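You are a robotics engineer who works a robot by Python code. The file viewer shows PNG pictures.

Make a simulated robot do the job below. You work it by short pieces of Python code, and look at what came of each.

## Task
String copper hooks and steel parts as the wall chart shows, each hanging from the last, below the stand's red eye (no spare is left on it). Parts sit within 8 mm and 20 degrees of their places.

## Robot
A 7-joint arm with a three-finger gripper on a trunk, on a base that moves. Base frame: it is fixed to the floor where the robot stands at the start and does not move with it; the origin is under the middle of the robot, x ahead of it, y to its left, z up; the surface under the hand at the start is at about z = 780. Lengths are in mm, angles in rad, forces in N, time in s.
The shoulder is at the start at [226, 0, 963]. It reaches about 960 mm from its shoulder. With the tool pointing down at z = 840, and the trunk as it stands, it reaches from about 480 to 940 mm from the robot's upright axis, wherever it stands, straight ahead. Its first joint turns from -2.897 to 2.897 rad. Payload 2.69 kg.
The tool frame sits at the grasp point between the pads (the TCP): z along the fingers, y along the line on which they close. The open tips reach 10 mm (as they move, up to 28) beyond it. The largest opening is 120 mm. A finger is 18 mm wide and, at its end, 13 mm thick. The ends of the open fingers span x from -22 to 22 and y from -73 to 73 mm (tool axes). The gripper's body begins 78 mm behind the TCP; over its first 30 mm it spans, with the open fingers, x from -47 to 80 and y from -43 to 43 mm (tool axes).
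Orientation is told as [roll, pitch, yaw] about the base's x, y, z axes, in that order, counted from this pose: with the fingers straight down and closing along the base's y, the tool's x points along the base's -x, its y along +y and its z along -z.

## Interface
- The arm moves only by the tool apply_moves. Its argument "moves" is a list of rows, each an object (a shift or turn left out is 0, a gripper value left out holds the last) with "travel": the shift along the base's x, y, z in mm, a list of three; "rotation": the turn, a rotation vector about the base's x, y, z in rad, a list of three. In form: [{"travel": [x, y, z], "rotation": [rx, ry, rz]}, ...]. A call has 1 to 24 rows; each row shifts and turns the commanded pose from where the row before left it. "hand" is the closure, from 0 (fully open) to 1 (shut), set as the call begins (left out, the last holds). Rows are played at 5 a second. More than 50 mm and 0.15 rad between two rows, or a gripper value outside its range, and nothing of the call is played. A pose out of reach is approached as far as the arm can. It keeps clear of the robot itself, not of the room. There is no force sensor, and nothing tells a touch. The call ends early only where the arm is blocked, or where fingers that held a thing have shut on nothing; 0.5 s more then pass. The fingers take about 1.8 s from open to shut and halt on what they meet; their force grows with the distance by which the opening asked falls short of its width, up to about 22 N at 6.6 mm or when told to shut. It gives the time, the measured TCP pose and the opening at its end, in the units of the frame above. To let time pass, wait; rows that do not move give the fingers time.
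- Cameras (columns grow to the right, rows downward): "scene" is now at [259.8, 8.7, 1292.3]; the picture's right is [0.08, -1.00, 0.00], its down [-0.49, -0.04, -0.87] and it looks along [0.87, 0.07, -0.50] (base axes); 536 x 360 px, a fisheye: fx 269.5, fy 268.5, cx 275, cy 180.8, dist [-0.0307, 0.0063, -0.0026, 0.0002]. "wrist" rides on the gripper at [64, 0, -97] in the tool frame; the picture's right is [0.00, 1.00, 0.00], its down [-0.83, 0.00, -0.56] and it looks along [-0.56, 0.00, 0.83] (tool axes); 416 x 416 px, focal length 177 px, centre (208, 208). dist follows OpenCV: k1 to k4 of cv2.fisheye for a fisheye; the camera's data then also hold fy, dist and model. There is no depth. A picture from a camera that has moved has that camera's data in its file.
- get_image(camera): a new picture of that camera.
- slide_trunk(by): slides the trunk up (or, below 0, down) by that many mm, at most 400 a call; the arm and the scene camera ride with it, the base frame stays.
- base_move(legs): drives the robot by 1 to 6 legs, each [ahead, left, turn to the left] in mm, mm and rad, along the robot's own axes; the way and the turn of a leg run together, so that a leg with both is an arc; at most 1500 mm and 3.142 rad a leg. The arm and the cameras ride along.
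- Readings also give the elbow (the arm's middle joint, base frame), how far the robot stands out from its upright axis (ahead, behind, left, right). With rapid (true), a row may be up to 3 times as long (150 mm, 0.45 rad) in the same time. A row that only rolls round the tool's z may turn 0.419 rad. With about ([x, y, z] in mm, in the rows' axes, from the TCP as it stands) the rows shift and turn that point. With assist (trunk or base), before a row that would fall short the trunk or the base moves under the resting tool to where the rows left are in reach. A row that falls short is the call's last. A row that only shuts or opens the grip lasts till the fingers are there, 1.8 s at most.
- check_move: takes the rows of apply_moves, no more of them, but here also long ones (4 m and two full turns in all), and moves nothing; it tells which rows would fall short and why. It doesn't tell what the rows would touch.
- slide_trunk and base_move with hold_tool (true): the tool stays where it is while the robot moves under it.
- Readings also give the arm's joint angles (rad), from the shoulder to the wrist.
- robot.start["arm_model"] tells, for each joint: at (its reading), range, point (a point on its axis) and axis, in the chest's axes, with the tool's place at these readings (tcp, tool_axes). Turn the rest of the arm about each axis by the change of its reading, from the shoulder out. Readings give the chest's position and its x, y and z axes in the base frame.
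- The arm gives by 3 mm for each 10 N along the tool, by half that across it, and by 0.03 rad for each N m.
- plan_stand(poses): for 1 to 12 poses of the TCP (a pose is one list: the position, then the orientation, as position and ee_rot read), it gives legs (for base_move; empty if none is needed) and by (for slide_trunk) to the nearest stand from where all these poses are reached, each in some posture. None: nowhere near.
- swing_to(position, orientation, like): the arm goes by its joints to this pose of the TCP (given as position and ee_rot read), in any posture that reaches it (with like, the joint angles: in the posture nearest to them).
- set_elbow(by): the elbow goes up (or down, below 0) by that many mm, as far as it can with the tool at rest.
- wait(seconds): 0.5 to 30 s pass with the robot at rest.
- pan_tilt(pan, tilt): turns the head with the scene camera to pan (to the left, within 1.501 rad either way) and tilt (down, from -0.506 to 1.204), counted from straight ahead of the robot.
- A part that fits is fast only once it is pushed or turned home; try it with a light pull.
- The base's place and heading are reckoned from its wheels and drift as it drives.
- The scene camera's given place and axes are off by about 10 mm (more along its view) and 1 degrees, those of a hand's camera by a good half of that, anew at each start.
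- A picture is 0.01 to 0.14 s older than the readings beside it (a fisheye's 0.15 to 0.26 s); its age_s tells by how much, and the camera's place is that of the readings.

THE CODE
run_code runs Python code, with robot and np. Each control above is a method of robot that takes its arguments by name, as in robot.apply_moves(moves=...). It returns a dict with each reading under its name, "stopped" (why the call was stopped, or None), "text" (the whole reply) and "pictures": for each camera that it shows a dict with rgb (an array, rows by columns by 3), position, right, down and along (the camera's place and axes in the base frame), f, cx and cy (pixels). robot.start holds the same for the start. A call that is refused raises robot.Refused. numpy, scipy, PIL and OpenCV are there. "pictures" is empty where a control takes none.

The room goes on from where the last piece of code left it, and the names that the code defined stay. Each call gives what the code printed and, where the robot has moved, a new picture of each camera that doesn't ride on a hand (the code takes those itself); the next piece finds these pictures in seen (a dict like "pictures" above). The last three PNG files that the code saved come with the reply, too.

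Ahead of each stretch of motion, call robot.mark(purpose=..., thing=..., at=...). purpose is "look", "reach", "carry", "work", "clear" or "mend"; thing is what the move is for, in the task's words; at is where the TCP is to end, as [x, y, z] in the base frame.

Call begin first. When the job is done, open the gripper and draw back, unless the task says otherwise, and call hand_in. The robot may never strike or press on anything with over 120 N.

Request:
begin()

```text
The code runs in /workdir/runs/start0.
t: 0.0
position: [494.7, 251.8, 999.1]
ee_rot: [0.0, -0.001, -0.002]
grip_width: 119.9
joint angles: [0.328, 1.908, -1.019, 1.965, -1.018, 1.906, -1.312]
elbow: [551.0, -77.1, 1102.3]
trunk travel left (down, up): [-540.0, 73.0]
robot x, y, heading: [-0.2, 3.9, -0.002]
stands out: [623.0, 306.0, 333.0, 306.0]
chest position: [126.5, 0.3, 962.8]
chest axes: [[1.0, 0.0, 0.0], [0.0, 1.0, 0.0], [0.0, 0.0, 1.0]]
head pan, tilt: [0.084, 0.518]
at 0 s; pictures: scene
```

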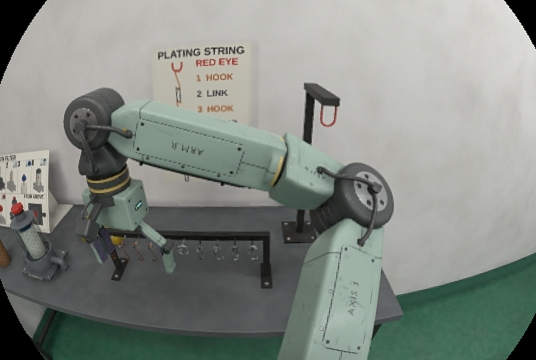

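```python
from PIL import Image
import cv2, json
print({k:v for k,v in robot.start.items() if k not in('pictures','text')})
def save(p,name,scale=2,crop=None):
    a=p['rgb'] if isinstance(p,dict) else p
    if crop: a=a[crop[1]:crop[3],crop[0]:crop[2]]
    im=Image.fromarray(a.astype(np.uint8)); im=im.resize((int(im.width*scale),int(im.height*scale)),Image.BICUBIC); im.save(name)
s=robot.get_image(camera='scene'); w=robot.get_image(camera='wrist')
S0=s['pictures']['scene'];W0=w['pictures']['wrist']
print({k:v for k,v in S0.items() if k!='rgb'});print({k:v for k,v in W0.items() if k!='rgb'})
save(S0,'s.png',3);save(W0,'w.png',2.5)
```

```text
{'stopped': None, 't': 0.0, 'position': [494.7, 251.8, 999.1], 'ee_rot': [0.0, -0.001, -0.002], 'grip_width': 119.9, 'joint angles': [0.328, 1.908, -1.019, 1.965, -1.018, 1.906, -1.312], 'elbow': [551.0, -77.1, 1102.3], 'trunk travel left (down, up)': [-540.0, 73.0], 'robot x, y, heading': [-0.2, 3.9, -0.002], 'stands out': [623.0, 306.0, 333.0, 306.0], 'chest position': [126.5, 0.3, 962.8], 'chest axes': [[1.0, 0.0, 0.0], [0.0, 1.0, 0.0], [0.0, 0.0, 1.0]], 'head pan, tilt': [0.084, 0.518], 'arm_model': {'at': [0.32882, 1.90834, -1.0198, 1.96559, -1.0184, 1.9052, -1.31231], 'range': [[-2.86234, 2.86234], [-1.15192, 2.16421], [-2.56563, 2.56563], [0.03491, 2.56563], [-2.86234, 2.86234], [-2.00713, 2.00713], [-3.00197, 3.00197]], 'point': [[100.0, 0.0, 100.0], [100.0, 0.0, 0.0], [196.4, -32.9, 35.8], [425.4, -79.3, 136.7], [428.2, 27.7, 192.0], [369.2, 251.3, 272.5], [369.2, 251.3, 202.5]], 'axis': [[0.0, 0.0, -1.0], [-0.323, -0.9464, 0.0], [0.893, -0.3047, 0.3312], [-0.4361, -0.4044, 0.8039], [-0.241, 0.9132, 0.3286], [-0.9669, -0.2551, -0.0001], [0.0, 0.0005, -1.0]], 'slides': [False, False, False, False, False, False, False], 'tcp':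 [369.2, 251.4, 37.1], 'tool_axes': [[-1.0, 0.0004, 0.0], [0.0004, 1.0, 0.0005], [0.0, 0.0005, -1.0]]}}
{'position': array([ 259.8,    8.7, 1292.3]), 'right': array([ 0.0839, -0.9965,  0.    ]), 'down': array([-0.4937, -0.0415, -0.8687]), 'along': array([ 0.8656,  0.0728, -0.4954]), 'f': 269.5, 'cx': 275.0, 'cy': 180.8, 'fy': 268.5, 'dist': array([-0.0307,  0.0063, -0.0026,  0.0002]), 'model': 'fisheye', 'age_s': 0.257}
{'position': array([ 431.8,  251.1, 1097.9]), 'right': array([-2.7e-03,  1.0e+00,  2.0e-04]), 'down': array([0.831 , 0.0022, 0.5563]), 'along': array([ 0.5563,  0.0017, -0.831 ]), 'f': 177.3, 'cx': 208.0, 'cy': 208.0, 'age_s': 0.021}
at 0 s; pictures: s.png, w.png
```

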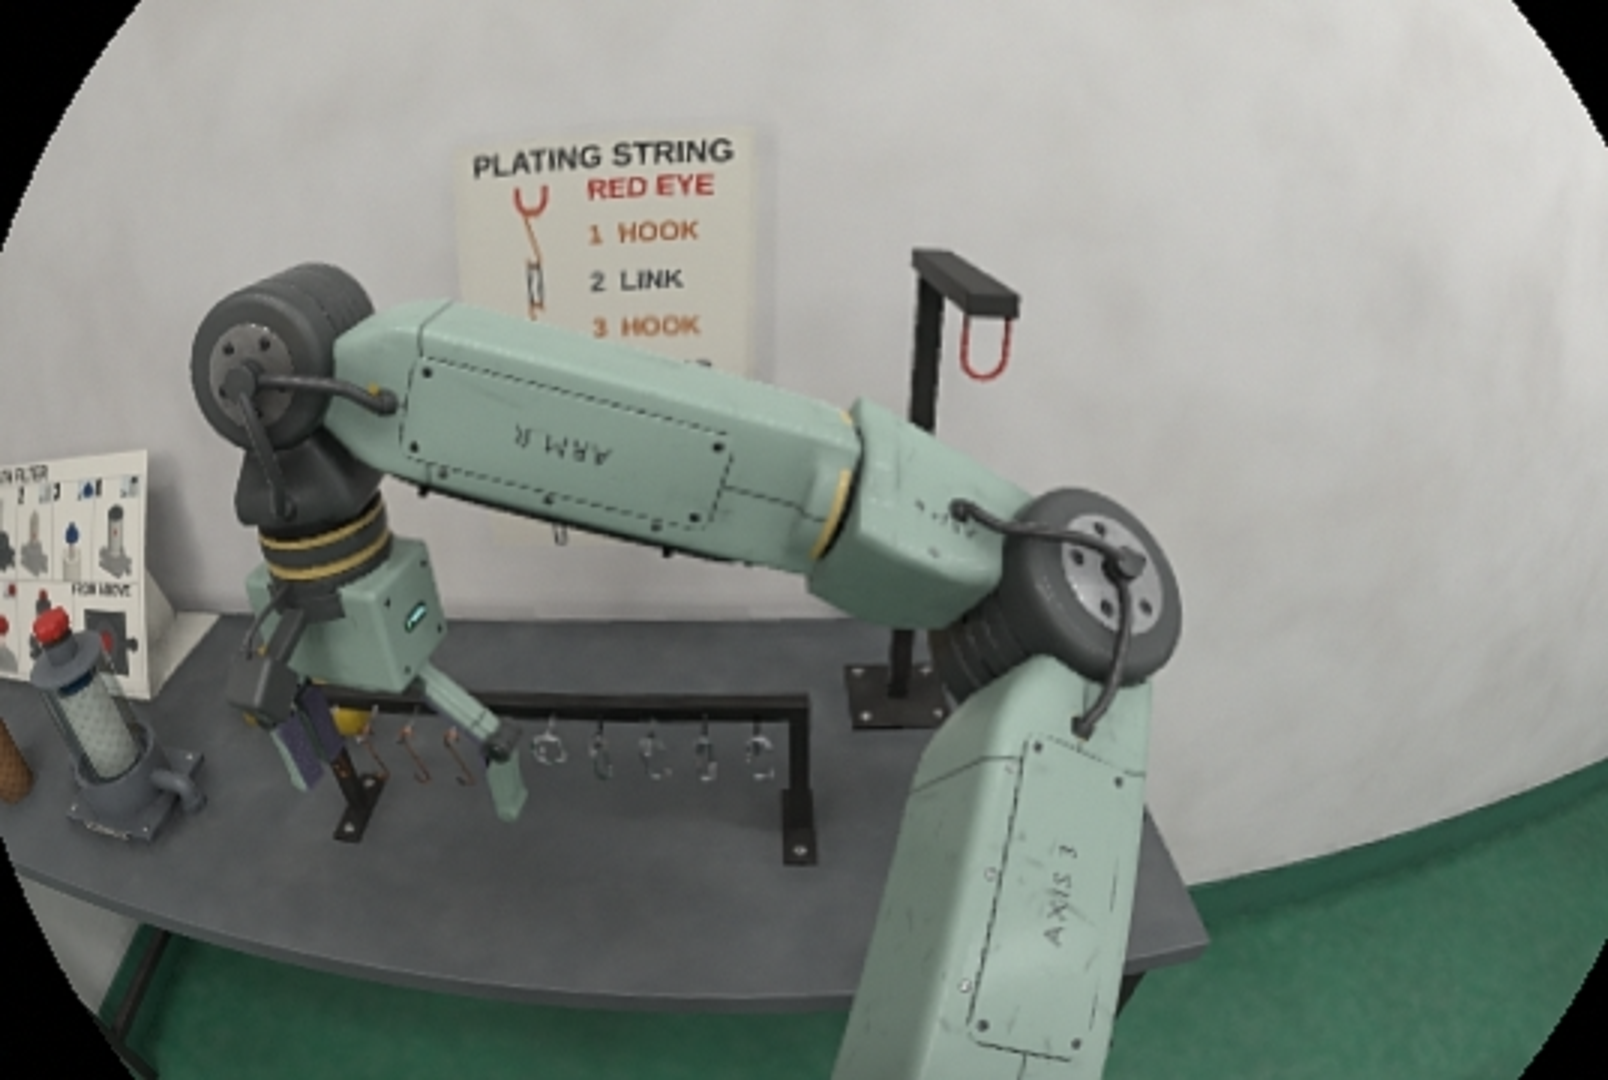

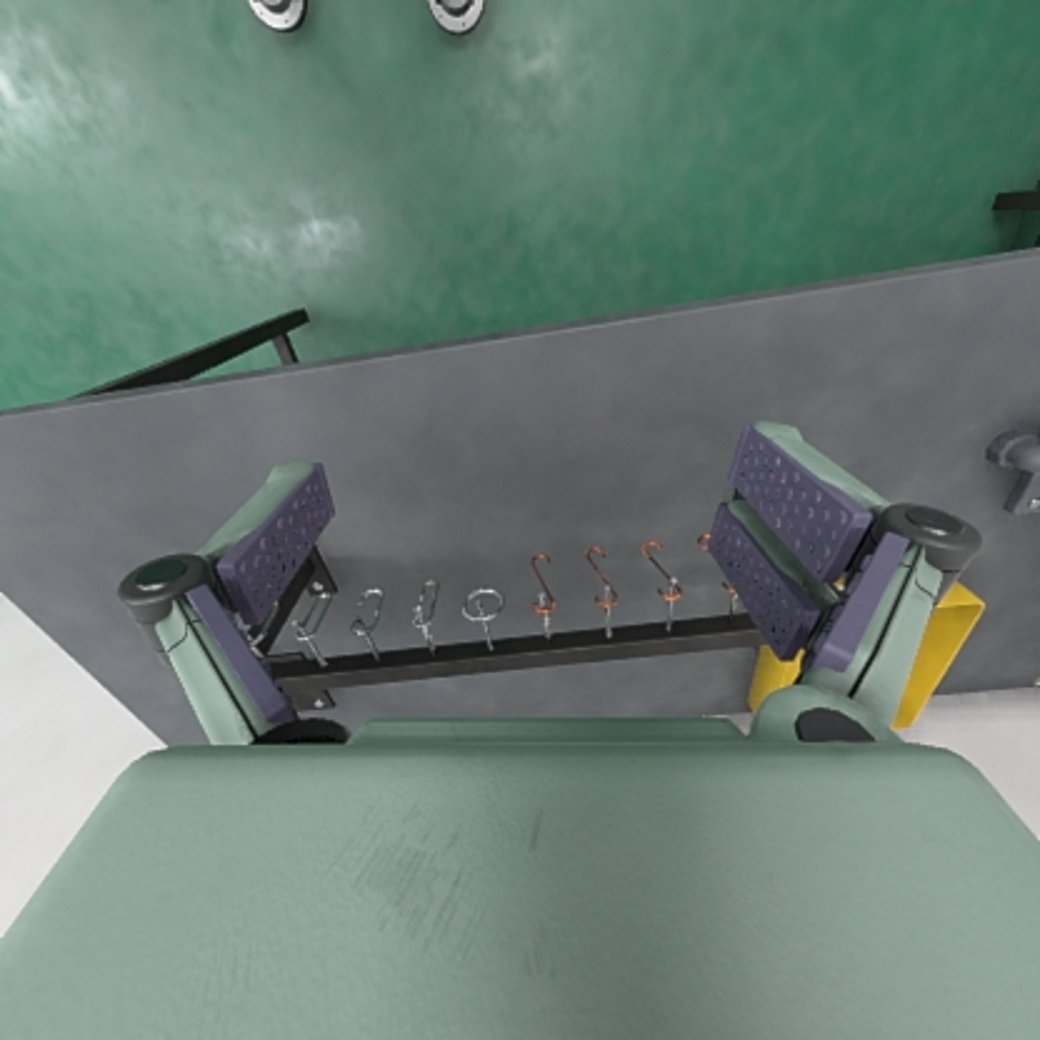

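```python
def stack(cam,n=8):
    ps=[robot.get_image(camera=cam)['pictures'][cam] for i in range(n)]
    p=dict(ps[-1]); p['rgb']=np.mean([q['rgb'].astype(float) for q in ps],0); return p
def ray(p,u,v):
    if p.get('model')=='fisheye':
        K=np.array([[p['f'],0,p['cx']],[0,p['fy'],p['cy']],[0,0,1]])
        x,y=cv2.fisheye.undistortPoints(np.array([[[u,v]]],float),K,np.array(p['dist'],float))[0,0]
    else: x=(u-p['cx'])/p['f'];y=(v-p['cy'])/p['f']
    d=np.array(p['right'])*x+np.array(p['down'])*y+np.array(p['along']); return np.array(p['position'],float),d/np.linalg.norm(d)
def proj(p,P):
    P=np.atleast_2d(np.array(P,float))-p['position']
    c=np.stack([P@p['right'],P@p['down'],P@p['along']],1)
    if p.get('model')=='fisheye':
        r=np.hypot(c[:,0],c[:,1]);th=np.arctan2(r,c[:,2]);k=p['dist']
        td=th*(1+k[0]*th**2+k[1]*th**4+k[2]*th**6+k[3]*th**8)
        return np.stack([p['cx']+p['f']*td*c[:,0]/r,p['cy']+p['fy']*td*c[:,1]/r],1)
    return np.stack([p['cx']+p['f']*c[:,0]/c[:,2],p['cy']+p['f']*c[:,1]/c[:,2]],1)
def tri(obs):
    A=np.zeros((3,3));b=np.zeros(3)
    rs=[ray(*o) for o in obs]
    for o,d in rs:
        M=np.eye(3)-np.outer(d,d);A+=M;b+=M@o
    X=np.linalg.solve(A,b)
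    return X,[np.linalg.norm(np.cross(X-o,d)) for o,d in rs]
def onz(p,u,v,z):
    o,d=ray(p,u,v);return o+d*(z-o[2])/d[2]
np.set_printoptions(precision=2,suppress=True)
S0=stack('scene');W0=stack('wrist')
save(S0,'s.png',7,(90,210,290,300));save(W0,'w.png',7,(100,200,310,300));save(S0,'s2.png',6,(140,30,350,200))
print(robot.get_image(camera='wrist')['t'])
```

```text
Traceback (most recent call last):
  File "code2", line 31, in <module>
    print(robot.get_image(camera='wrist')['t'])
          ~~~~~~~~~~~~~~~~~~~~~~~~~~~~~~~^^^^^
KeyError: 't'
at 0 s; pictures: s.png, w.png, s2.png
```

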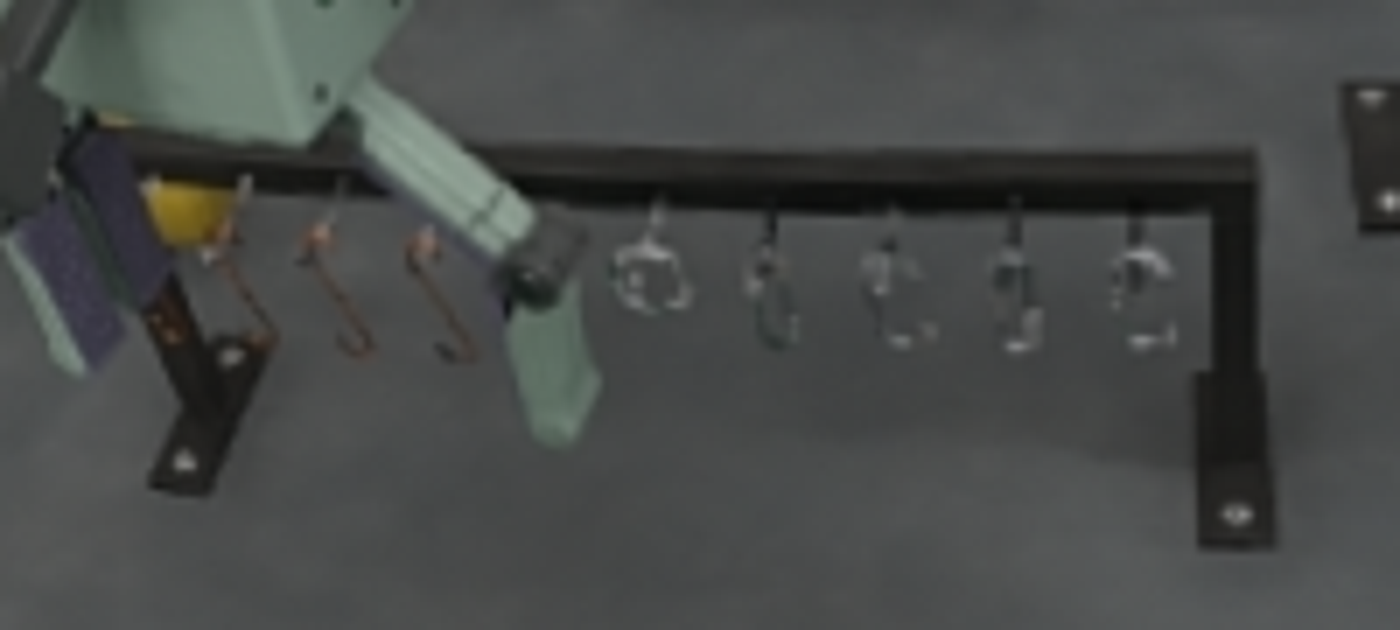

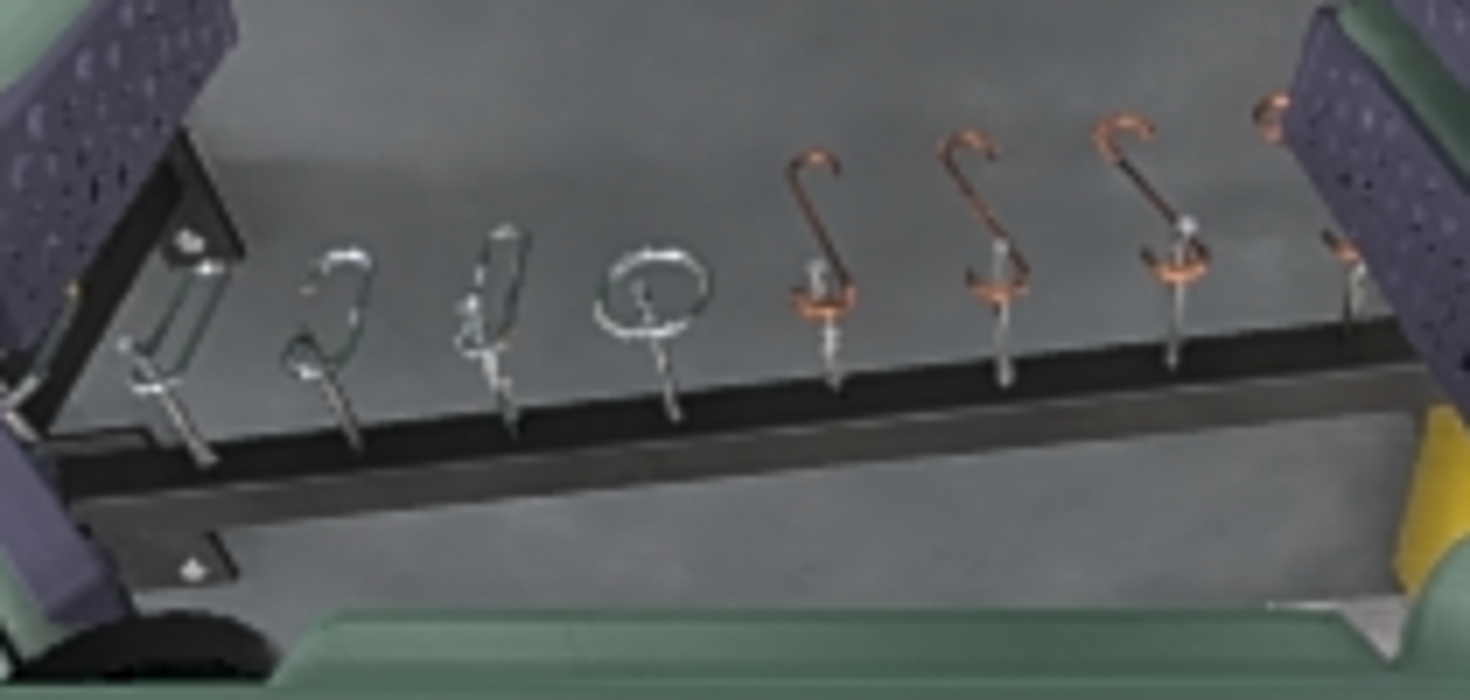

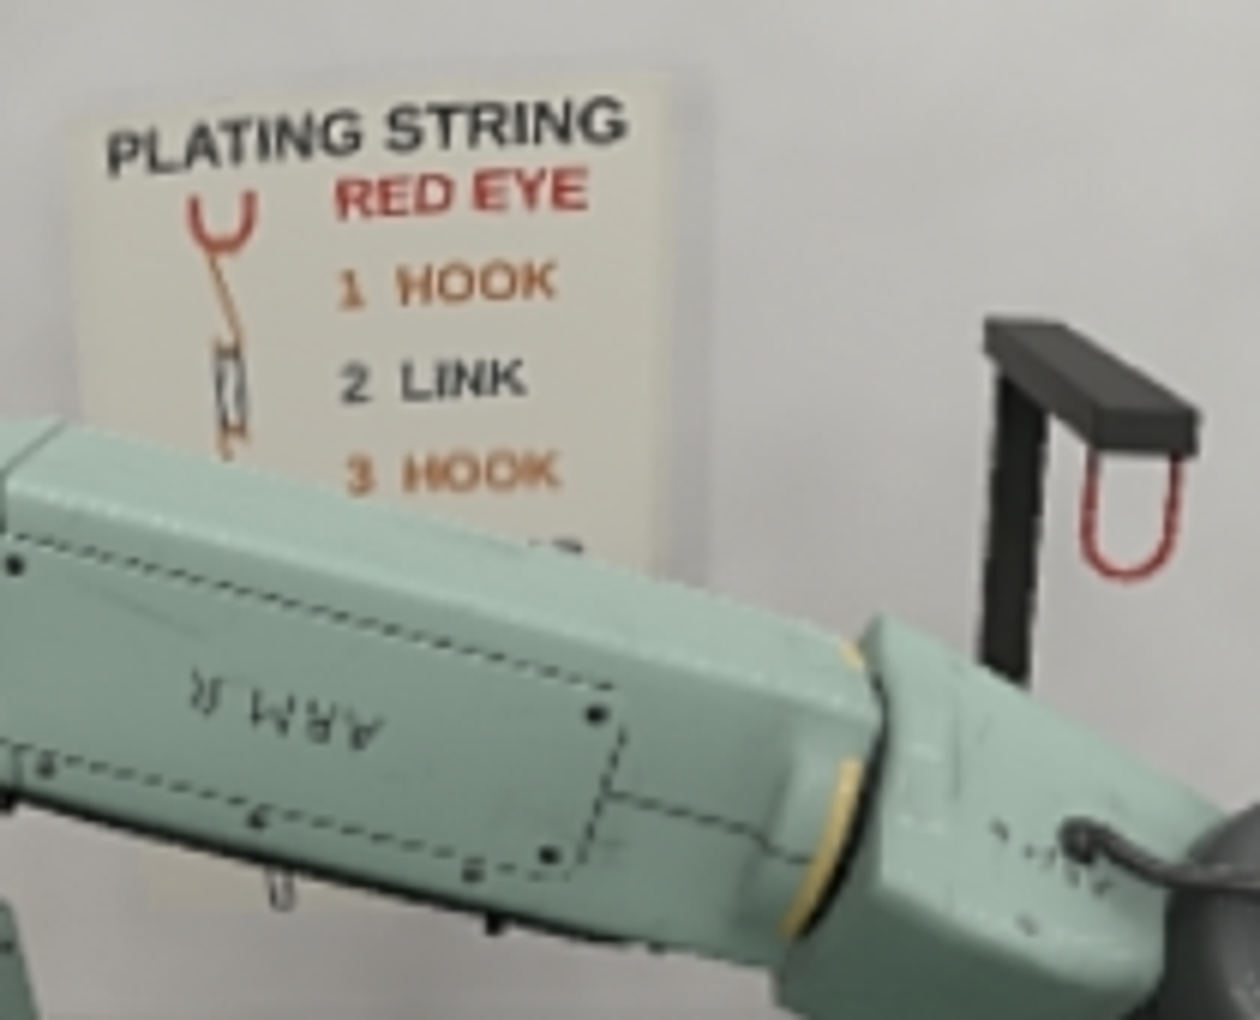

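```python
def wc(x,y): return (W0,100+x/7-.5,200+y/7-.5)
def sc(x,y): return (S0,90+x/7-.5,210+y/7-.5)
for n,a,b in [('screw',(190,242),(1237,513)),('ring',(653,293),(652,280)),('ringbot',(660,252),(657,311)),('ringtop',(648,335),(648,246)),('ringpegroot',(677,418),(660,200)),('h2b',(965,133),(455,360)),('h3b',(1125,117),(358,355)),('h2t',(1000,294),(422,238)),('h3t',(1177,273),(320,232)),('l1b',(507,230),(779,346)),('p2b',(348,255),(908,344)),('l3b',(205,268),(1020,347)),('l3root',(210,462),(1016,200))]:
    print(n,tri([wc(*a),sc(*b)]))
for n,u,v in [('base FL',852,729),('base BL',845,665),('screwFL',866,716),('screwBL',858,671),('screwFR',938,713),('post foot',900,695),('table FR',1208,940),('tab front',600,992),('tab front',200,920),('tab back',700,620),('tab back',480,620),('rack L screw',349,828),('rack L screw2',369,783),('rack R',800,850)]:
    print(n,onz(S0,u/3-.5,v/3-.5,780))
for u,v in [(0,413),(500,337),(1040,255)]: print(onz(W0,u/2.5,v/2.5,780))
print(onz(*wc(190,242),780),onz(*wc(192,570),780))
print(ray(S0,140+1127/6-.5,30+577/6-.5),ray(S0,140+1020/6-.5,30+322/6-.5))
```

```text
screw (array([684.79,  67.07, 787.2 ]), [np.float64(21.60421581948327), np.float64(21.6042158194833)])
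ring (array([618.87, 229.46, 911.37]), [np.float64(2.862362053859463), np.float64(2.862362053859449)])
ringbot (array([617.53, 230.14, 899.91]), [np.float64(2.5813882547495837), np.float64(2.5813882547496103)])
ringtop (array([621.48, 229.16, 921.82]), [np.float64(3.6454380195670026), np.float64(3.64543801956706)])
ringpegroot (array([645.81, 234.22, 920.29]), [np.float64(1.9277329789520858), np.float64(1.9277329789520803)])
h2b (array([594.83, 295.16, 887.8 ]), [np.float64(2.9944665671446247), np.float64(2.994466567144558)])
h3b (array([588.44, 327.77, 889.79]), [np.float64(2.539624249696438), np.float64(2.5396242496964176)])
h2t (array([605.02, 297.98, 927.58]), [np.float64(4.257740074441832), np.float64(4.257740074441858)])
h3t (array([594.39, 328.27, 933.45]), [np.float64(4.63408668823754), np.float64(4.634086688237314)])
l1b (array([621.87, 194.48, 887.28]), [np.float64(2.0849710256501237), np.float64(2.084971025650129)])
p2b (array([630.9 , 156.39, 885.4 ]), [np.float64(1.77504183993838), np.float64(1.775041839938394)])
l3b (array([634.27, 122.65, 885.8 ]), [np.float64(1.4719975153201095), np.float64(1.4719975153201812)])
l3root (array([666.25, 127.12, 915.74]), [np.float64(1.8319069023572405), np.float64(1.8319069023572845)])
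base FL [811.34  31.43 780.  ]
base BL [907.36  44.25 780.  ]
screwFL [830.56  19.35 780.  ]
screwBL [898.55  30.51 780.  ]
screwFR [839.15 -48.98 780.  ]
post foot [863.76 -12.35 780.  ]
table FR [ 572.72 -255.31  780.  ]
tab front [509.2  188.58 780.  ]
tab front [462.04 562.26 780.  ]
tab back [972.78 209.44 780.  ]
tab back [941.39 472.4  780.  ]
rack L screw [609.61 463.95 780.  ]
rack L screw2 [667.26 472.61 780.  ]
rack R [663.03  63.71 780.  ]
[ 549.96 -134.78  780.  ]
[495.74 237.81 780.  ]
[447.19 571.78 780.  ]
[720.19  57.28 780.  ] [906.51  11.12 780.  ]
(array([ 259.8,    8.7, 1292.3]), array([ 0.95, -0.11, -0.3 ])) (array([ 259.8,    8.7, 1292.3]), array([ 0.99, -0.04, -0.15]))
at 0 s; pictures: none, as the robot has not moved
```

```python
from scipy.spatial.transform import Rotation as Rot
from scipy.optimize import least_squares
AM=robot.start['arm_model']
q0=np.array(AM['at']);QR=np.array(AM['range']);PT=np.array(AM['point']);AX=np.array(AM['axis']);AX=AX/np.linalg.norm(AX,axis=1)[:,None]
R0=np.diag([-1.,1,-1])
def fk(q,full=False):
    R=np.eye(3);t=np.zeros(3);pts=[]
    for i in range(7):
        pts.append(R@PT[i]+t)
        Ri=Rot.from_rotvec(AX[i]*(q[i]-q0[i])).as_matrix()
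        t=t+R@(PT[i]-Ri@PT[i]);R=R@Ri
    p=R@np.array(AM['tcp'])+t;Rt=R@np.array(AM['tool_axes']).T
    return (p,Rt,np.array(pts)) if full else (p,Rt)
def e2R(e): return Rot.from_euler('xyz',e).as_matrix()@R0
def R2e(R): return Rot.from_matrix(R@R0.T).as_euler('xyz')
def toolR(yaw,down=0,roll=0):
    # degrees; roll 0 = camera on top
    B=np.array([[0,0,1.],[0,-1,0],[1,0,0]])
    return Rot.from_euler('ZYX',[yaw,down,roll],degrees=True).as_matrix()@B
def ik(p,R,chest,qi,w=0.02):
    def f(q):
        a,b=fk(q);return np.r_[(a+chest-p)/100,Rot.from_matrix(b@R.T).as_rotvec(),w*0.1*(q-qi)]
    r=least_squares(f,np.clip(qi,QR[:,0]+.01,QR[:,1]-.01),bounds=(QR[:,0],QR[:,1]))
    return r.x,np.linalg.norm(r.fun[:6])
chest=np.array(robot.start['chest position'])
for q4 in [0.035,1,2,2.3,2.565]:
    q=q0.copy();q[3]=q4;p,R,P=fk(q,True);print(q4,np.linalg.norm(P[5]-P[1]))
print(fk(np.zeros(7),True))
rng=np.random.default_rng(0)
for back in [0,120]:
  for n,p,R in [('pre',[520,260,915],toolR(8,10)),('hook',[605,265,905],toolR(8)),('link',[635,120,905],toolR(8)),('eyeR',[670,-40,1130],toolR(98)),('eyeL',[670,-40,1130],toolR(-82)),('eyeF',[670,-40,1080],toolR(8)),('lowF',[670,-40,860],toolR(8)),('lowR',[670,-40,880],toolR(98))]:
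    sols=[]
    for k in range(12):
        q,e=ik(np.array(p),R,chest-[back,0,0],q0 if k==0 else rng.uniform(QR[:,0],QR[:,1]))
        if e<2e-3: sols.append(q)
    sols.sort(key=lambda q:np.abs(q-q0).sum())
    print(back,n,len(sols),[(q,fk(q,True)[2][3]+chest-[back,0,0]) for q in sols[:2]])
```

```text
0.035 721.2206715979033
1 665.7589429589088
2 448.4201855428463
2.3 358.52914335109455
2.565 272.3580951949067
(array([ 100.09,    0.17, -955.5 ]), array([[-1.,  0., -0.],
       [ 0.,  1.,  0.],
       [ 0.,  0., -1.]]), array([[ 100.  ,    0.  ,  100.  ],
       [ 100.  ,    0.  ,    0.  ],
       [ 100.05,    0.  , -107.97],
       [ 135.31,    0.01, -360.02],
       [ 100.08,    0.06, -475.23],
       [ 100.05,    0.11, -720.1 ],
       [ 100.09,    0.11, -790.1 ]]))
0 pre 0 []
0 hook 7 [(array([-0.21,  0.13, -0.82,  2.54,  2.22,  1.33,  0.46]), array([290.73,  40.63, 609.09])), (array([-1.4 ,  0.1 ,  0.4 ,  2.54, -0.94, -1.22, -2.76]), array([251.53,  64.75, 607.72]))]
0 link 0 []
0 eyeR 10 [(array([ 1.17,  1.48, -1.02,  1.5 , -0.21,  1.46, -1.03]), array([ 393.18, -320.46,  948.89])), (array([ 1.01,  1.29, -0.71,  1.5 , -0.5 ,  1.55, -0.79]), array([ 434.73, -285.72,  887.34]))]
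0 eyeL 4 [(array([-0.68,  1.02,  0.28,  1.87,  1.13,  1.46,  0.34]), array([484.83, 195.87, 801.93])), (array([-1.46,  2.06,  1.47,  1.87,  2.62, -1.01, -1.5 ]), array([ 295.44,  311.69, 1133.52]))]
0 eyeF 0 []
0 lowF 0 []
0 lowR 12 [(array([ 1.18,  0.89, -1.01,  1.59, -0.71,  1.67, -1.13]), array([ 365.4, -257.4,  750.3])), (array([ 1.22,  0.95, -1.11,  1.59, -0.65,  1.63, -1.19]), array([ 359.39, -272.64,  766.07]))]
120 pre 11 [(array([ 0.34,  1.87, -1.7 ,  2.5 , -2.75,  1.91,  1.98]), array([ 443.61,  -80.99, 1065.78])), (array([ 0.33,  1.95, -1.73,  2.5 , -2.69,  1.87,  2.06]), array([ 436.19,  -74.2 , 1091.7 ]))]
120 hook 9 [(array([ 0.46,  1.  , -1.5 ,  2.3 , -0.41, -1.6 , -1.99]), array([ 395.57, -103.24,  771.55])), (array([ 0.21,  2.15, -2.1 ,  2.3 , -2.86,  1.68,  2.33]), array([ 416.74,  -34.12, 1145.62]))]
120 link 6 [(array([ 0.71,  2.16, -2.08,  2.44, -0.04, -1.45, -0.81]), array([ 361.02, -175.81, 1150.05])), (array([ 0.95,  0.65, -1.42,  2.44, -0.25, -1.18, -2.38]), array([ 264.86, -161.23,  680.51]))]
120 eyeR 8 [(array([ 0.73,  1.47, -0.71,  0.92, -0.58,  1.75, -0.99]), array([ 390.5 , -223.6 ,  954.15])), (array([ 0.67,  1.43, -0.54,  0.92, -0.72,  1.79, -0.93]), array([ 400.96, -208.72,  941.18]))]
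120 eyeL 7 [(array([-0.01,  1.22, -0.51,  1.43,  1.77,  2.01,  0.56]), array([455.39,  20.32, 869.34])), (array([-0.26,  1.15, -0.13,  1.44, -1.66, -1.76, -2.6 ]), array([436.11,  93.28, 846.29]))]
120 eyeF 10 [(array([ 1.48,  2.06, -1.4 ,  2.3 ,  0.23, -0.7 , -1.24]), array([ 169.64, -309.53, 1138.52])), (array([ 0.51,  0.78, -0.3 ,  2.3 , -2.71,  1.41,  0.16]), array([ 354.57, -126.  ,  731.78]))]
120 lowF 7 [(array([ 0.68,  0.13, -0.49,  2.32, -2.7 ,  0.89, -0.22]), array([177.85, -36.52, 610.08])), (array([ 0.7 ,  0.13, -0.51,  2.32, -2.7 ,  0.89, -0.22]), array([177.69, -37.33, 610.13]))]
120 lowR 5 [(array([ 0.83,  1.09, -0.89,  1.03, -0.73,  1.77, -1.32]), array([ 350.09, -223.51,  816.39])), (array([ 0.84,  1.11, -0.94,  1.03, -0.69,  1.76, -1.34]), array([ 348.42, -228.82,  821.95]))]
at 0 s; pictures: none, as the robot has not moved
```

```python
from scipy.spatial.transform import Slerp
def jac(q):
    R=np.eye(3);t=np.zeros(3);pts=[];axs=[]
    for i in range(7):
        pts.append(R@PT[i]+t);axs.append(R@AX[i])
        Ri=cv2.Rodrigues(AX[i]*(q[i]-q0[i]))[0]
        t=t+R@(PT[i]-Ri@PT[i]);R=R@Ri
    p=R@np.array(AM['tcp'])+t;Rt=R@np.array(AM['tool_axes']).T
    axs=np.array(axs);pts=np.array(pts)
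    return p,Rt,np.vstack([np.cross(axs,p-pts).T/300,axs.T]),pts
def ik2(p,R,ch,q,it=40):
    q=q.copy()
    for k in range(it):
        a,b,J,pts=jac(q);e=np.r_[(p-ch-a)/300,Rot.from_matrix(R@b.T).as_rotvec()]
        if np.linalg.norm(e)<1e-4:break
        dq=J.T@np.linalg.solve(J@J.T+1e-3*np.eye(6),e);dq*=min(1,.4/np.abs(dq).max())
        q=np.clip(q+dq,QR[:,0],QR[:,1])
    return q,np.linalg.norm(e),pts[3]+ch
keys=[('pre',[510,270,925],toolR(8,12)),('hook',[570,370,900],toolR(8,12)),('out',[540,250,930],toolR(8,12)),('mid',[560,-20,1080],toolR(55,12)),('eyeR',[672,-60,1130],toolR(98,12)),('mid',[560,-40,1080],toolR(55,12)),('link',[570,120,905],toolR(8,12)),('eyeF',[610,-45,1100],toolR(8,12)),('lowF',[610,-45,870],toolR(8,12)),('lowR',[672,-60,890],toolR(98,12))]
for bx,by in [(-170,-100),(-200,-160),(-150,-180)]:
    ch=chest+[bx,by,0]
    sols=[]
    for k in range(60):
        q,e,el=ik2(np.array(keys[0][1]),keys[0][2],ch,q0 if k==0 else np.r_[q0[:4]+rng.normal(0,.5,4),rng.uniform(QR[4:,0],QR[4:,1])])
        if e<1e-3 and 850<el[2]<1130: sols.append(q)
    res=[]
    for q in sols:
        qs=[q];m=9;bad=0;L=0;els=[fk(q,True)[2][3]+ch]
        for a,b in zip(keys[:-1],keys[1:]):
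            sl=Slerp([0,1],Rot.from_matrix([a[2],b[2]]))
            for s_ in np.linspace(0,1,9)[1:]:
                qn,e,el=ik2(np.array(a[1])*(1-s_)+np.array(b[1])*s_,sl(s_).as_matrix(),ch,q,15);L+=np.abs(qn-q).sum();q=qn
                bad=max(bad,e);m=min(m,(q-QR[:,0]).min(),(QR[:,1]-q).min())
            qs.append(q);els.append(el)
        res.append((m,bad,L,np.c_[qs,els]))
    res.sort(key=lambda r:-r[0])
    print(bx,by,len(res),[(round(r[0],2),round(r[2])) for r in res])
    for r in res[:2]: print(r[3])
```

```text
-170 -100 16 [(np.float64(0.0), 37), (np.float64(0.0), 32), (np.float64(0.0), 37), (np.float64(0.0), 37), (np.float64(0.0), 34), (np.float64(0.0), 35), (np.float64(0.0), 34), (np.float64(0.0), 33), (np.float64(0.0), 35), (np.float64(0.0), 38), (np.float64(0.0), 40), (np.float64(0.0), 38), (np.float64(0.0), 38), (np.float64(0.0), 33), (np.float64(0.0), 35), (np.float64(0.0), 37)]
[[   0.09    1.63   -1.57    2.14   -2.86    1.9     1.68  417.67  -97.25
   982.98]
 [  -0.14    1.64   -1.67    1.72   -2.86    1.69    1.7   407.75  -15.98
   984.48]
 [   0.18    1.69   -1.59    2.14   -2.81    1.79    1.71  414.48 -127.86
  1006.54]
 [   1.49    2.16   -1.44    2.09   -2.54   -0.37    1.52  114.68 -391.91
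  1167.95]
 [   0.59    1.98   -1.85    0.61   -2.86   -1.74    1.72  352.72 -257.3
  1097.97]
 [   1.51    2.16   -1.42    2.07   -2.7    -0.4     1.64  107.86 -392.84
  1168.44]
 [   0.57    1.85   -1.72    2.35   -2.83    1.54    1.88  367.67 -257.38
  1058.55]
 [   1.22    2.03   -1.18    2.24   -2.31    0.98    1.44  195.71 -386.76
  1133.32]
 [   1.13    1.52   -1.69    2.4    -2.86    1.14    1.52  241.45 -409.95
   942.89]
 [   0.67    1.8    -2.14    0.93   -2.81   -1.53    1.28  352.69 -297.87
  1024.88]]
[[   0.03    2.06   -1.83    2.14    0.61   -1.71   -1.07  380.03  -76.81
  1123.  ]
 [  -0.21    1.93   -1.94    1.72    0.55   -1.57   -1.17  384.05    2.36
  1077.47]
 [   0.12    2.08   -1.83    2.14    0.59   -1.62   -1.08  377.42 -104.39
  1129.68]
 [   1.48    2.16   -1.41    2.09    0.41    0.34   -1.46  118.34 -391.95
  1166.82]
 [   0.6     1.95   -1.74    0.61    0.17    1.73   -1.38  354.35 -260.65
  1090.23]
 [   1.51    2.16   -1.42    2.07    0.43    0.4    -1.49  108.2  -393.5
  1167.41]
 [   0.57    1.87   -1.73    2.35    0.32   -1.54   -1.25  366.97 -256.27
  1062.56]
 [   1.23    2.04   -1.19    2.25    0.83   -0.97   -1.69  193.06 -385.41
  1137.66]
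 [   1.11    1.66   -1.75    2.39    0.07   -1.12   -1.46  247.69 -405.7
   988.69]
 [   0.74    1.61   -1.73    0.93   -0.08    1.51   -1.66  344.96 -317.81
   971.49]]
-200 -160 22 [(np.float64(0.0), 38), (np.float64(0.0), 36), (np.float64(0.0), 38), (np.float64(0.0), 35), (np.float64(0.0), 38), (np.float64(0.0), 36), (np.float64(0.0), 33), (np.float64(0.0), 38), (np.float64(0.0), 38), (np.float64(0.0), 33), (np.float64(0.0), 33), (np.float64(0.0), 37), (np.float64(0.0), 36), (np.float64(0.0), 36), (np.float64(0.0), 38), (np.float64(0.0), 35), (np.float64(0.0), 37), (np.float64(0.0), 36), (np.float64(0.0), 38), (np.float64(0.0), 37), (np.float64(0.0), 33), (np.float64(0.0), 37)]
[[  -0.04    1.63   -1.59    1.91   -2.86    1.8     1.66  383.95 -108.93
   985.36]
 [  -0.29    1.63   -1.67    1.43   -2.86    1.56    1.66  360.6   -22.01
   979.52]
 [   0.03    1.69   -1.61    1.91   -2.82    1.71    1.68  385.09 -135.44
  1003.85]
 [   1.29    2.16   -1.5     2.04   -2.4    -0.26    1.43  143.84 -434.86
  1166.22]
 [   0.33    1.93   -1.93    0.3    -2.86   -1.8     1.78  360.01 -239.83
  1077.71]
 [   1.32    2.16   -1.46    2.03   -2.74   -0.26    1.7   134.73 -437.65
  1167.47]
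 [   0.37    1.92   -1.79    2.16   -2.76    1.5     1.94  356.57 -251.07
  1079.28]
 [   1.02    2.15   -1.31    2.13   -2.34    1.01    1.56  210.78 -395.25
  1166.31]
 [   0.84    1.88   -1.86    2.28   -2.86    1.19    1.94  283.15 -394.21
  1062.75]
 [   0.54    1.74   -2.07    0.81   -2.86   -1.5     1.35  349.54 -316.81
  1005.45]]
[[  -0.06    1.42   -1.44    1.91    0.07   -1.84   -1.7   380.75 -104.95
   914.14]
 [  -0.3     1.43   -1.44    1.43    0.05   -1.59   -1.67  357.86  -22.08
   916.75]
 [   0.02    1.43   -1.42    1.91    0.09   -1.77   -1.72  384.02 -130.94
   915.76]
 [   1.04    1.48   -1.04    2.04    1.65   -0.72   -3.    234.26 -455.51
   948.82]
 [   0.19    1.68   -0.04    0.39    1.57   -1.95   -3.    373.93 -226.95
  1037.83]
 [   0.78    1.13   -0.68    2.03    1.44   -1.17   -3.    282.56 -380.74
   834.6 ]
 [   0.31    0.96   -1.22    2.16   -0.17   -1.61   -2.16  323.99 -220.87
   766.28]
 [   0.49    1.24   -0.74    2.13    0.4    -1.64   -2.45  344.81 -304.25
   869.82]
 [   0.78    0.67   -1.19    2.27   -0.02   -1.26   -2.5   215.76 -301.79
   689.21]
 [   0.26    1.14   -0.18    0.81    1.63   -1.89   -3.    358.55 -240.81
   844.37]]
-150 -180 16 [(np.float64(0.0), 41), (np.float64(0.0), 36), (np.float64(0.0), 32), (np.float64(0.0), 41), (np.float64(0.0), 37), (np.float64(0.0), 34), (np.float64(0.0), 35), (np.float64(0.0), 33), (np.float64(0.0), 33), (np.float64(0.0), 41), (np.float64(0.0), 33), (np.float64(0.0), 35), (np.float64(0.0), 36), (np.float64(0.0), 33), (np.float64(0.0), 37), (np.float64(0.0), 36)]
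[[  -0.14    1.62   -1.58    1.94   -2.86    1.93    1.68  427.28  -93.24
   981.23]
 [  -0.37    1.62   -1.66    1.47   -2.86    1.67    1.68  399.75  -17.99
   977.63]
 [  -0.06    1.68   -1.6     1.95   -2.82    1.84    1.7   431.8  -122.72
   999.89]
 [   1.28    1.92   -1.24    2.2    -1.21    0.26    0.11  204.29 -491.03
  1095.48]
 [   0.56    1.62   -0.91    0.95   -0.64    1.55   -1.    394.75 -347.41
  1000.92]
 [   1.29    1.8    -1.19    2.19   -1.22    0.37    0.06  204.9  -504.37
  1057.48]
 [   0.25    2.05   -1.86    2.24    0.49   -1.59   -1.05  398.09 -227.9
  1121.28]
 [   1.04    2.16   -1.21    2.26    0.84   -1.13   -1.53  253.43 -414.34
  1173.75]
 [   0.81    1.86   -1.84    2.4     0.14   -1.35   -1.21  340.08 -408.49
  1057.87]
 [   0.76    1.49   -1.51    1.18   -0.32    1.3    -1.49  360.65 -401.82
   934.92]]
[[  -0.15    1.78   -1.69    1.94   -2.7     1.87    1.84  419.71  -90.95
  1034.83]
 [  -0.38    1.71   -1.76    1.47   -2.75    1.64    1.77  395.66  -15.12
  1006.5 ]
 [  -0.07    1.8    -1.69    1.95   -2.7     1.8     1.82  424.8  -120.22
  1040.33]
 [   1.39    2.16   -1.37    2.2    -2.23   -0.17    1.29  163.95 -463.07
  1169.96]
 [   0.66    2.04   -1.78    0.95   -2.86   -1.47    1.71  352.68 -351.88
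  1120.71]
 [   1.41    2.16   -1.34    2.19   -2.72   -0.17    1.73  156.17 -464.77
  1170.76]
 [   0.27    2.     -1.82    2.24   -2.68    1.62    2.04  404.93 -235.15
  1103.94]
 [   1.04    2.16   -1.22    2.26   -2.3     1.13    1.62  253.49 -414.29
  1173.75]
 [   0.76    2.01   -1.92    2.41   -2.86    1.33    2.09  338.77 -385.55
  1103.15]
 [   0.69    1.83   -2.05    1.18   -2.84   -1.3     1.29  368.43 -379.41
  1038.63]]
at 0 s; pictures: none, as the robot has not moved
```

```python
robot.mark(purpose='reach',thing='first copper hook',at=[490,250,920])
r=robot.base_move(legs=[[-165,-120,0]]);print(r['text'])
ch=np.array(r['chest position'])
S1=stack('scene',4)
q,e,el=ik2(np.array([490,250,920.]),toolR(8,10),ch,np.array([0.03,1.7,-1.6,2.1,0.25,-1.8,-1.4]));print(q,e,el)
try:
    r=robot.swing_to(position=[490,250,920],orientation=list(R2e(toolR(8,10))),like=list(q));print(r['text'])
except robot.Refused as ex: print('refused',ex)
S2=stack('scene');W2=stack('wrist')
save(S2,'s.png',3);save(W2,'w.png',2.5)
```

```text
t: 1.9
position: [332.8, 135.6, 999.8]
ee_rot: [0.0, -0.001, 0.0]
grip_width: 119.9
joint angles: [0.328, 1.908, -1.019, 1.965, -1.018, 1.906, -1.312]
elbow: [389.7, -193.2, 1099.1]
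trunk travel left (down, up): [-540.0, 73.0]
robot x, y, heading: [-159.9, -114.1, 0.002]
stands out: [623.0, 306.0, 333.0, 306.0]
chest position: [-37.5, -116.9, 963.6]
chest axes: [[1.0, 0.0016, 0.0002], [-0.0016, 1.0, 0.0001], [-0.0002, -0.0001, 1.0]]
head pan, tilt: [0.084, 0.518]
[ 0.06  1.67 -1.63  2.2   0.28 -1.97 -1.38] 6.564329600492089e-05 [ 422.33 -103.66  998.35]
t: 7.5
position: [488.7, 249.1, 919.7]
ee_rot: [-0.002, 1.396, -3.001]
grip_width: 119.9
joint angles: [0.066, 1.669, -1.621, 2.21, 0.283, -1.97, -1.386]
elbow: [425.0, -103.7, 996.2]
trunk travel left (down, up): [-540.0, 73.0]
robot x, y, heading: [-165.8, -115.6, 0.005]
stands out: [677.0, 306.0, 440.0, 306.0]
chest position: [-37.0, -116.3, 960.6]
chest axes: [[1.0, 0.0017, 0.0], [-0.0017, 1.0, 0.0], [0.0, 0.0, 1.0]]
head pan, tilt: [0.084, 0.518]
at 7 s; pictures: scene, s.png, w.png
```

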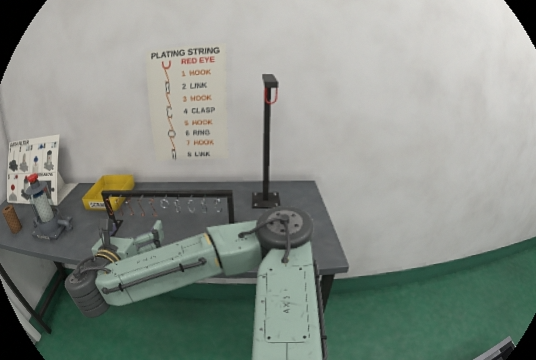

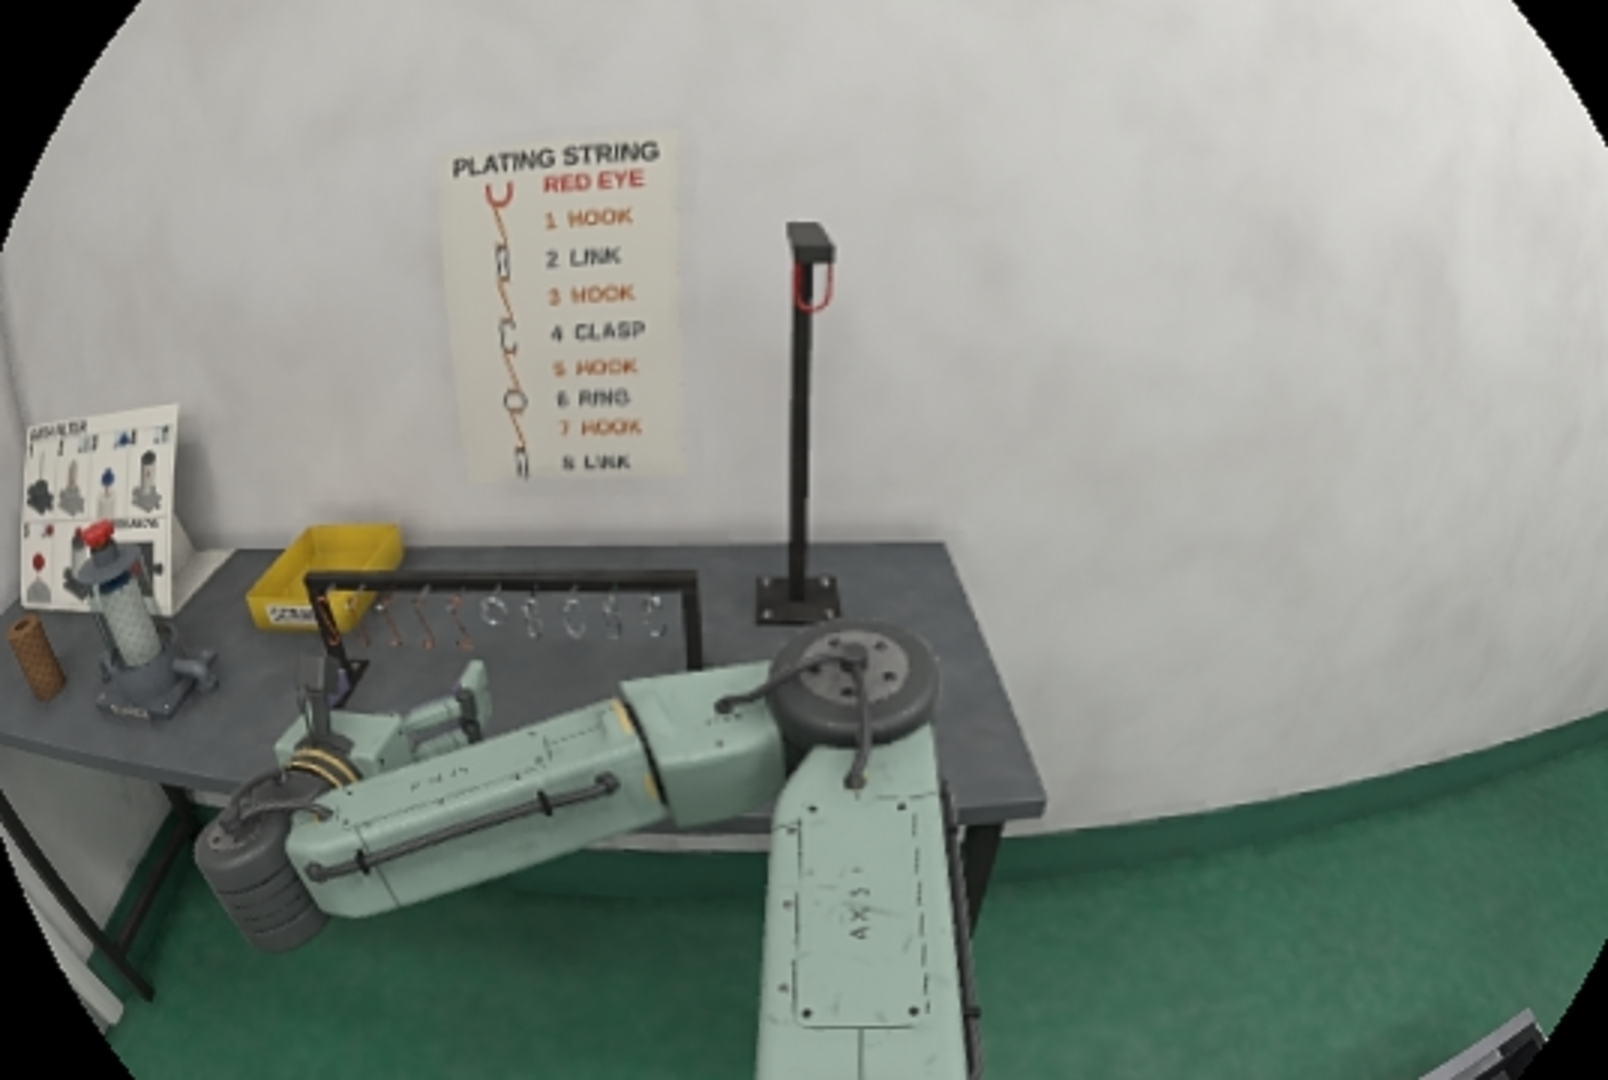

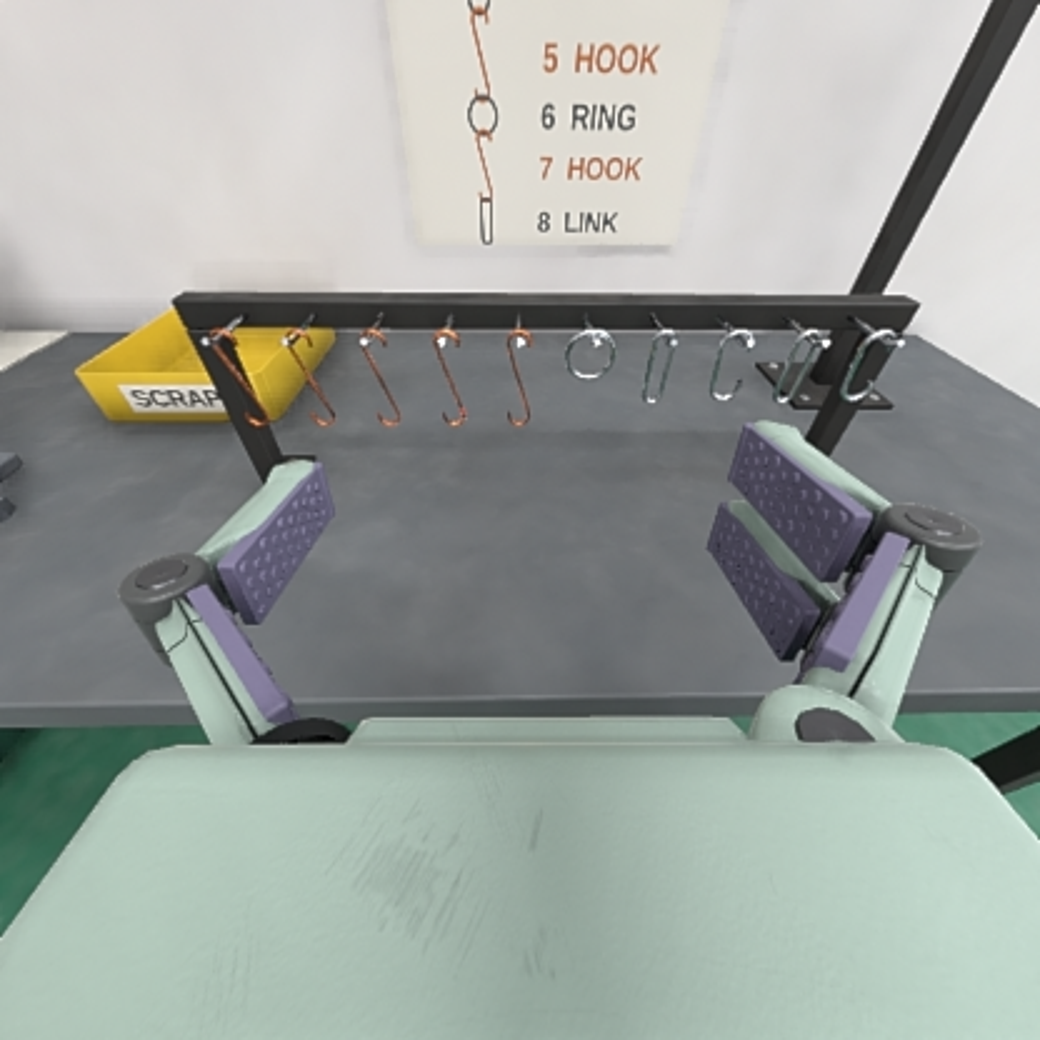

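```python
save(W2,'w.png',10,(70,110,225,180));save(W2,'w2.png',10,(215,110,370,180));save(S2,'s.png',8,(140,35,290,170))
print({k:v for k,v in W2.items() if k!='rgb'})
```

```text
{'position': array([406.5, 237.2, 999.8]), 'right': array([ 0.14, -0.99,  0.  ]), 'down': array([-0.68, -0.1 , -0.72]), 'along': array([ 0.71,  0.1 , -0.69]), 'f': 177.3, 'cx': 208.0, 'cy': 208.0, 'age_s': 0.047}
at 7 s; pictures: w.png, w2.png, s.png
```

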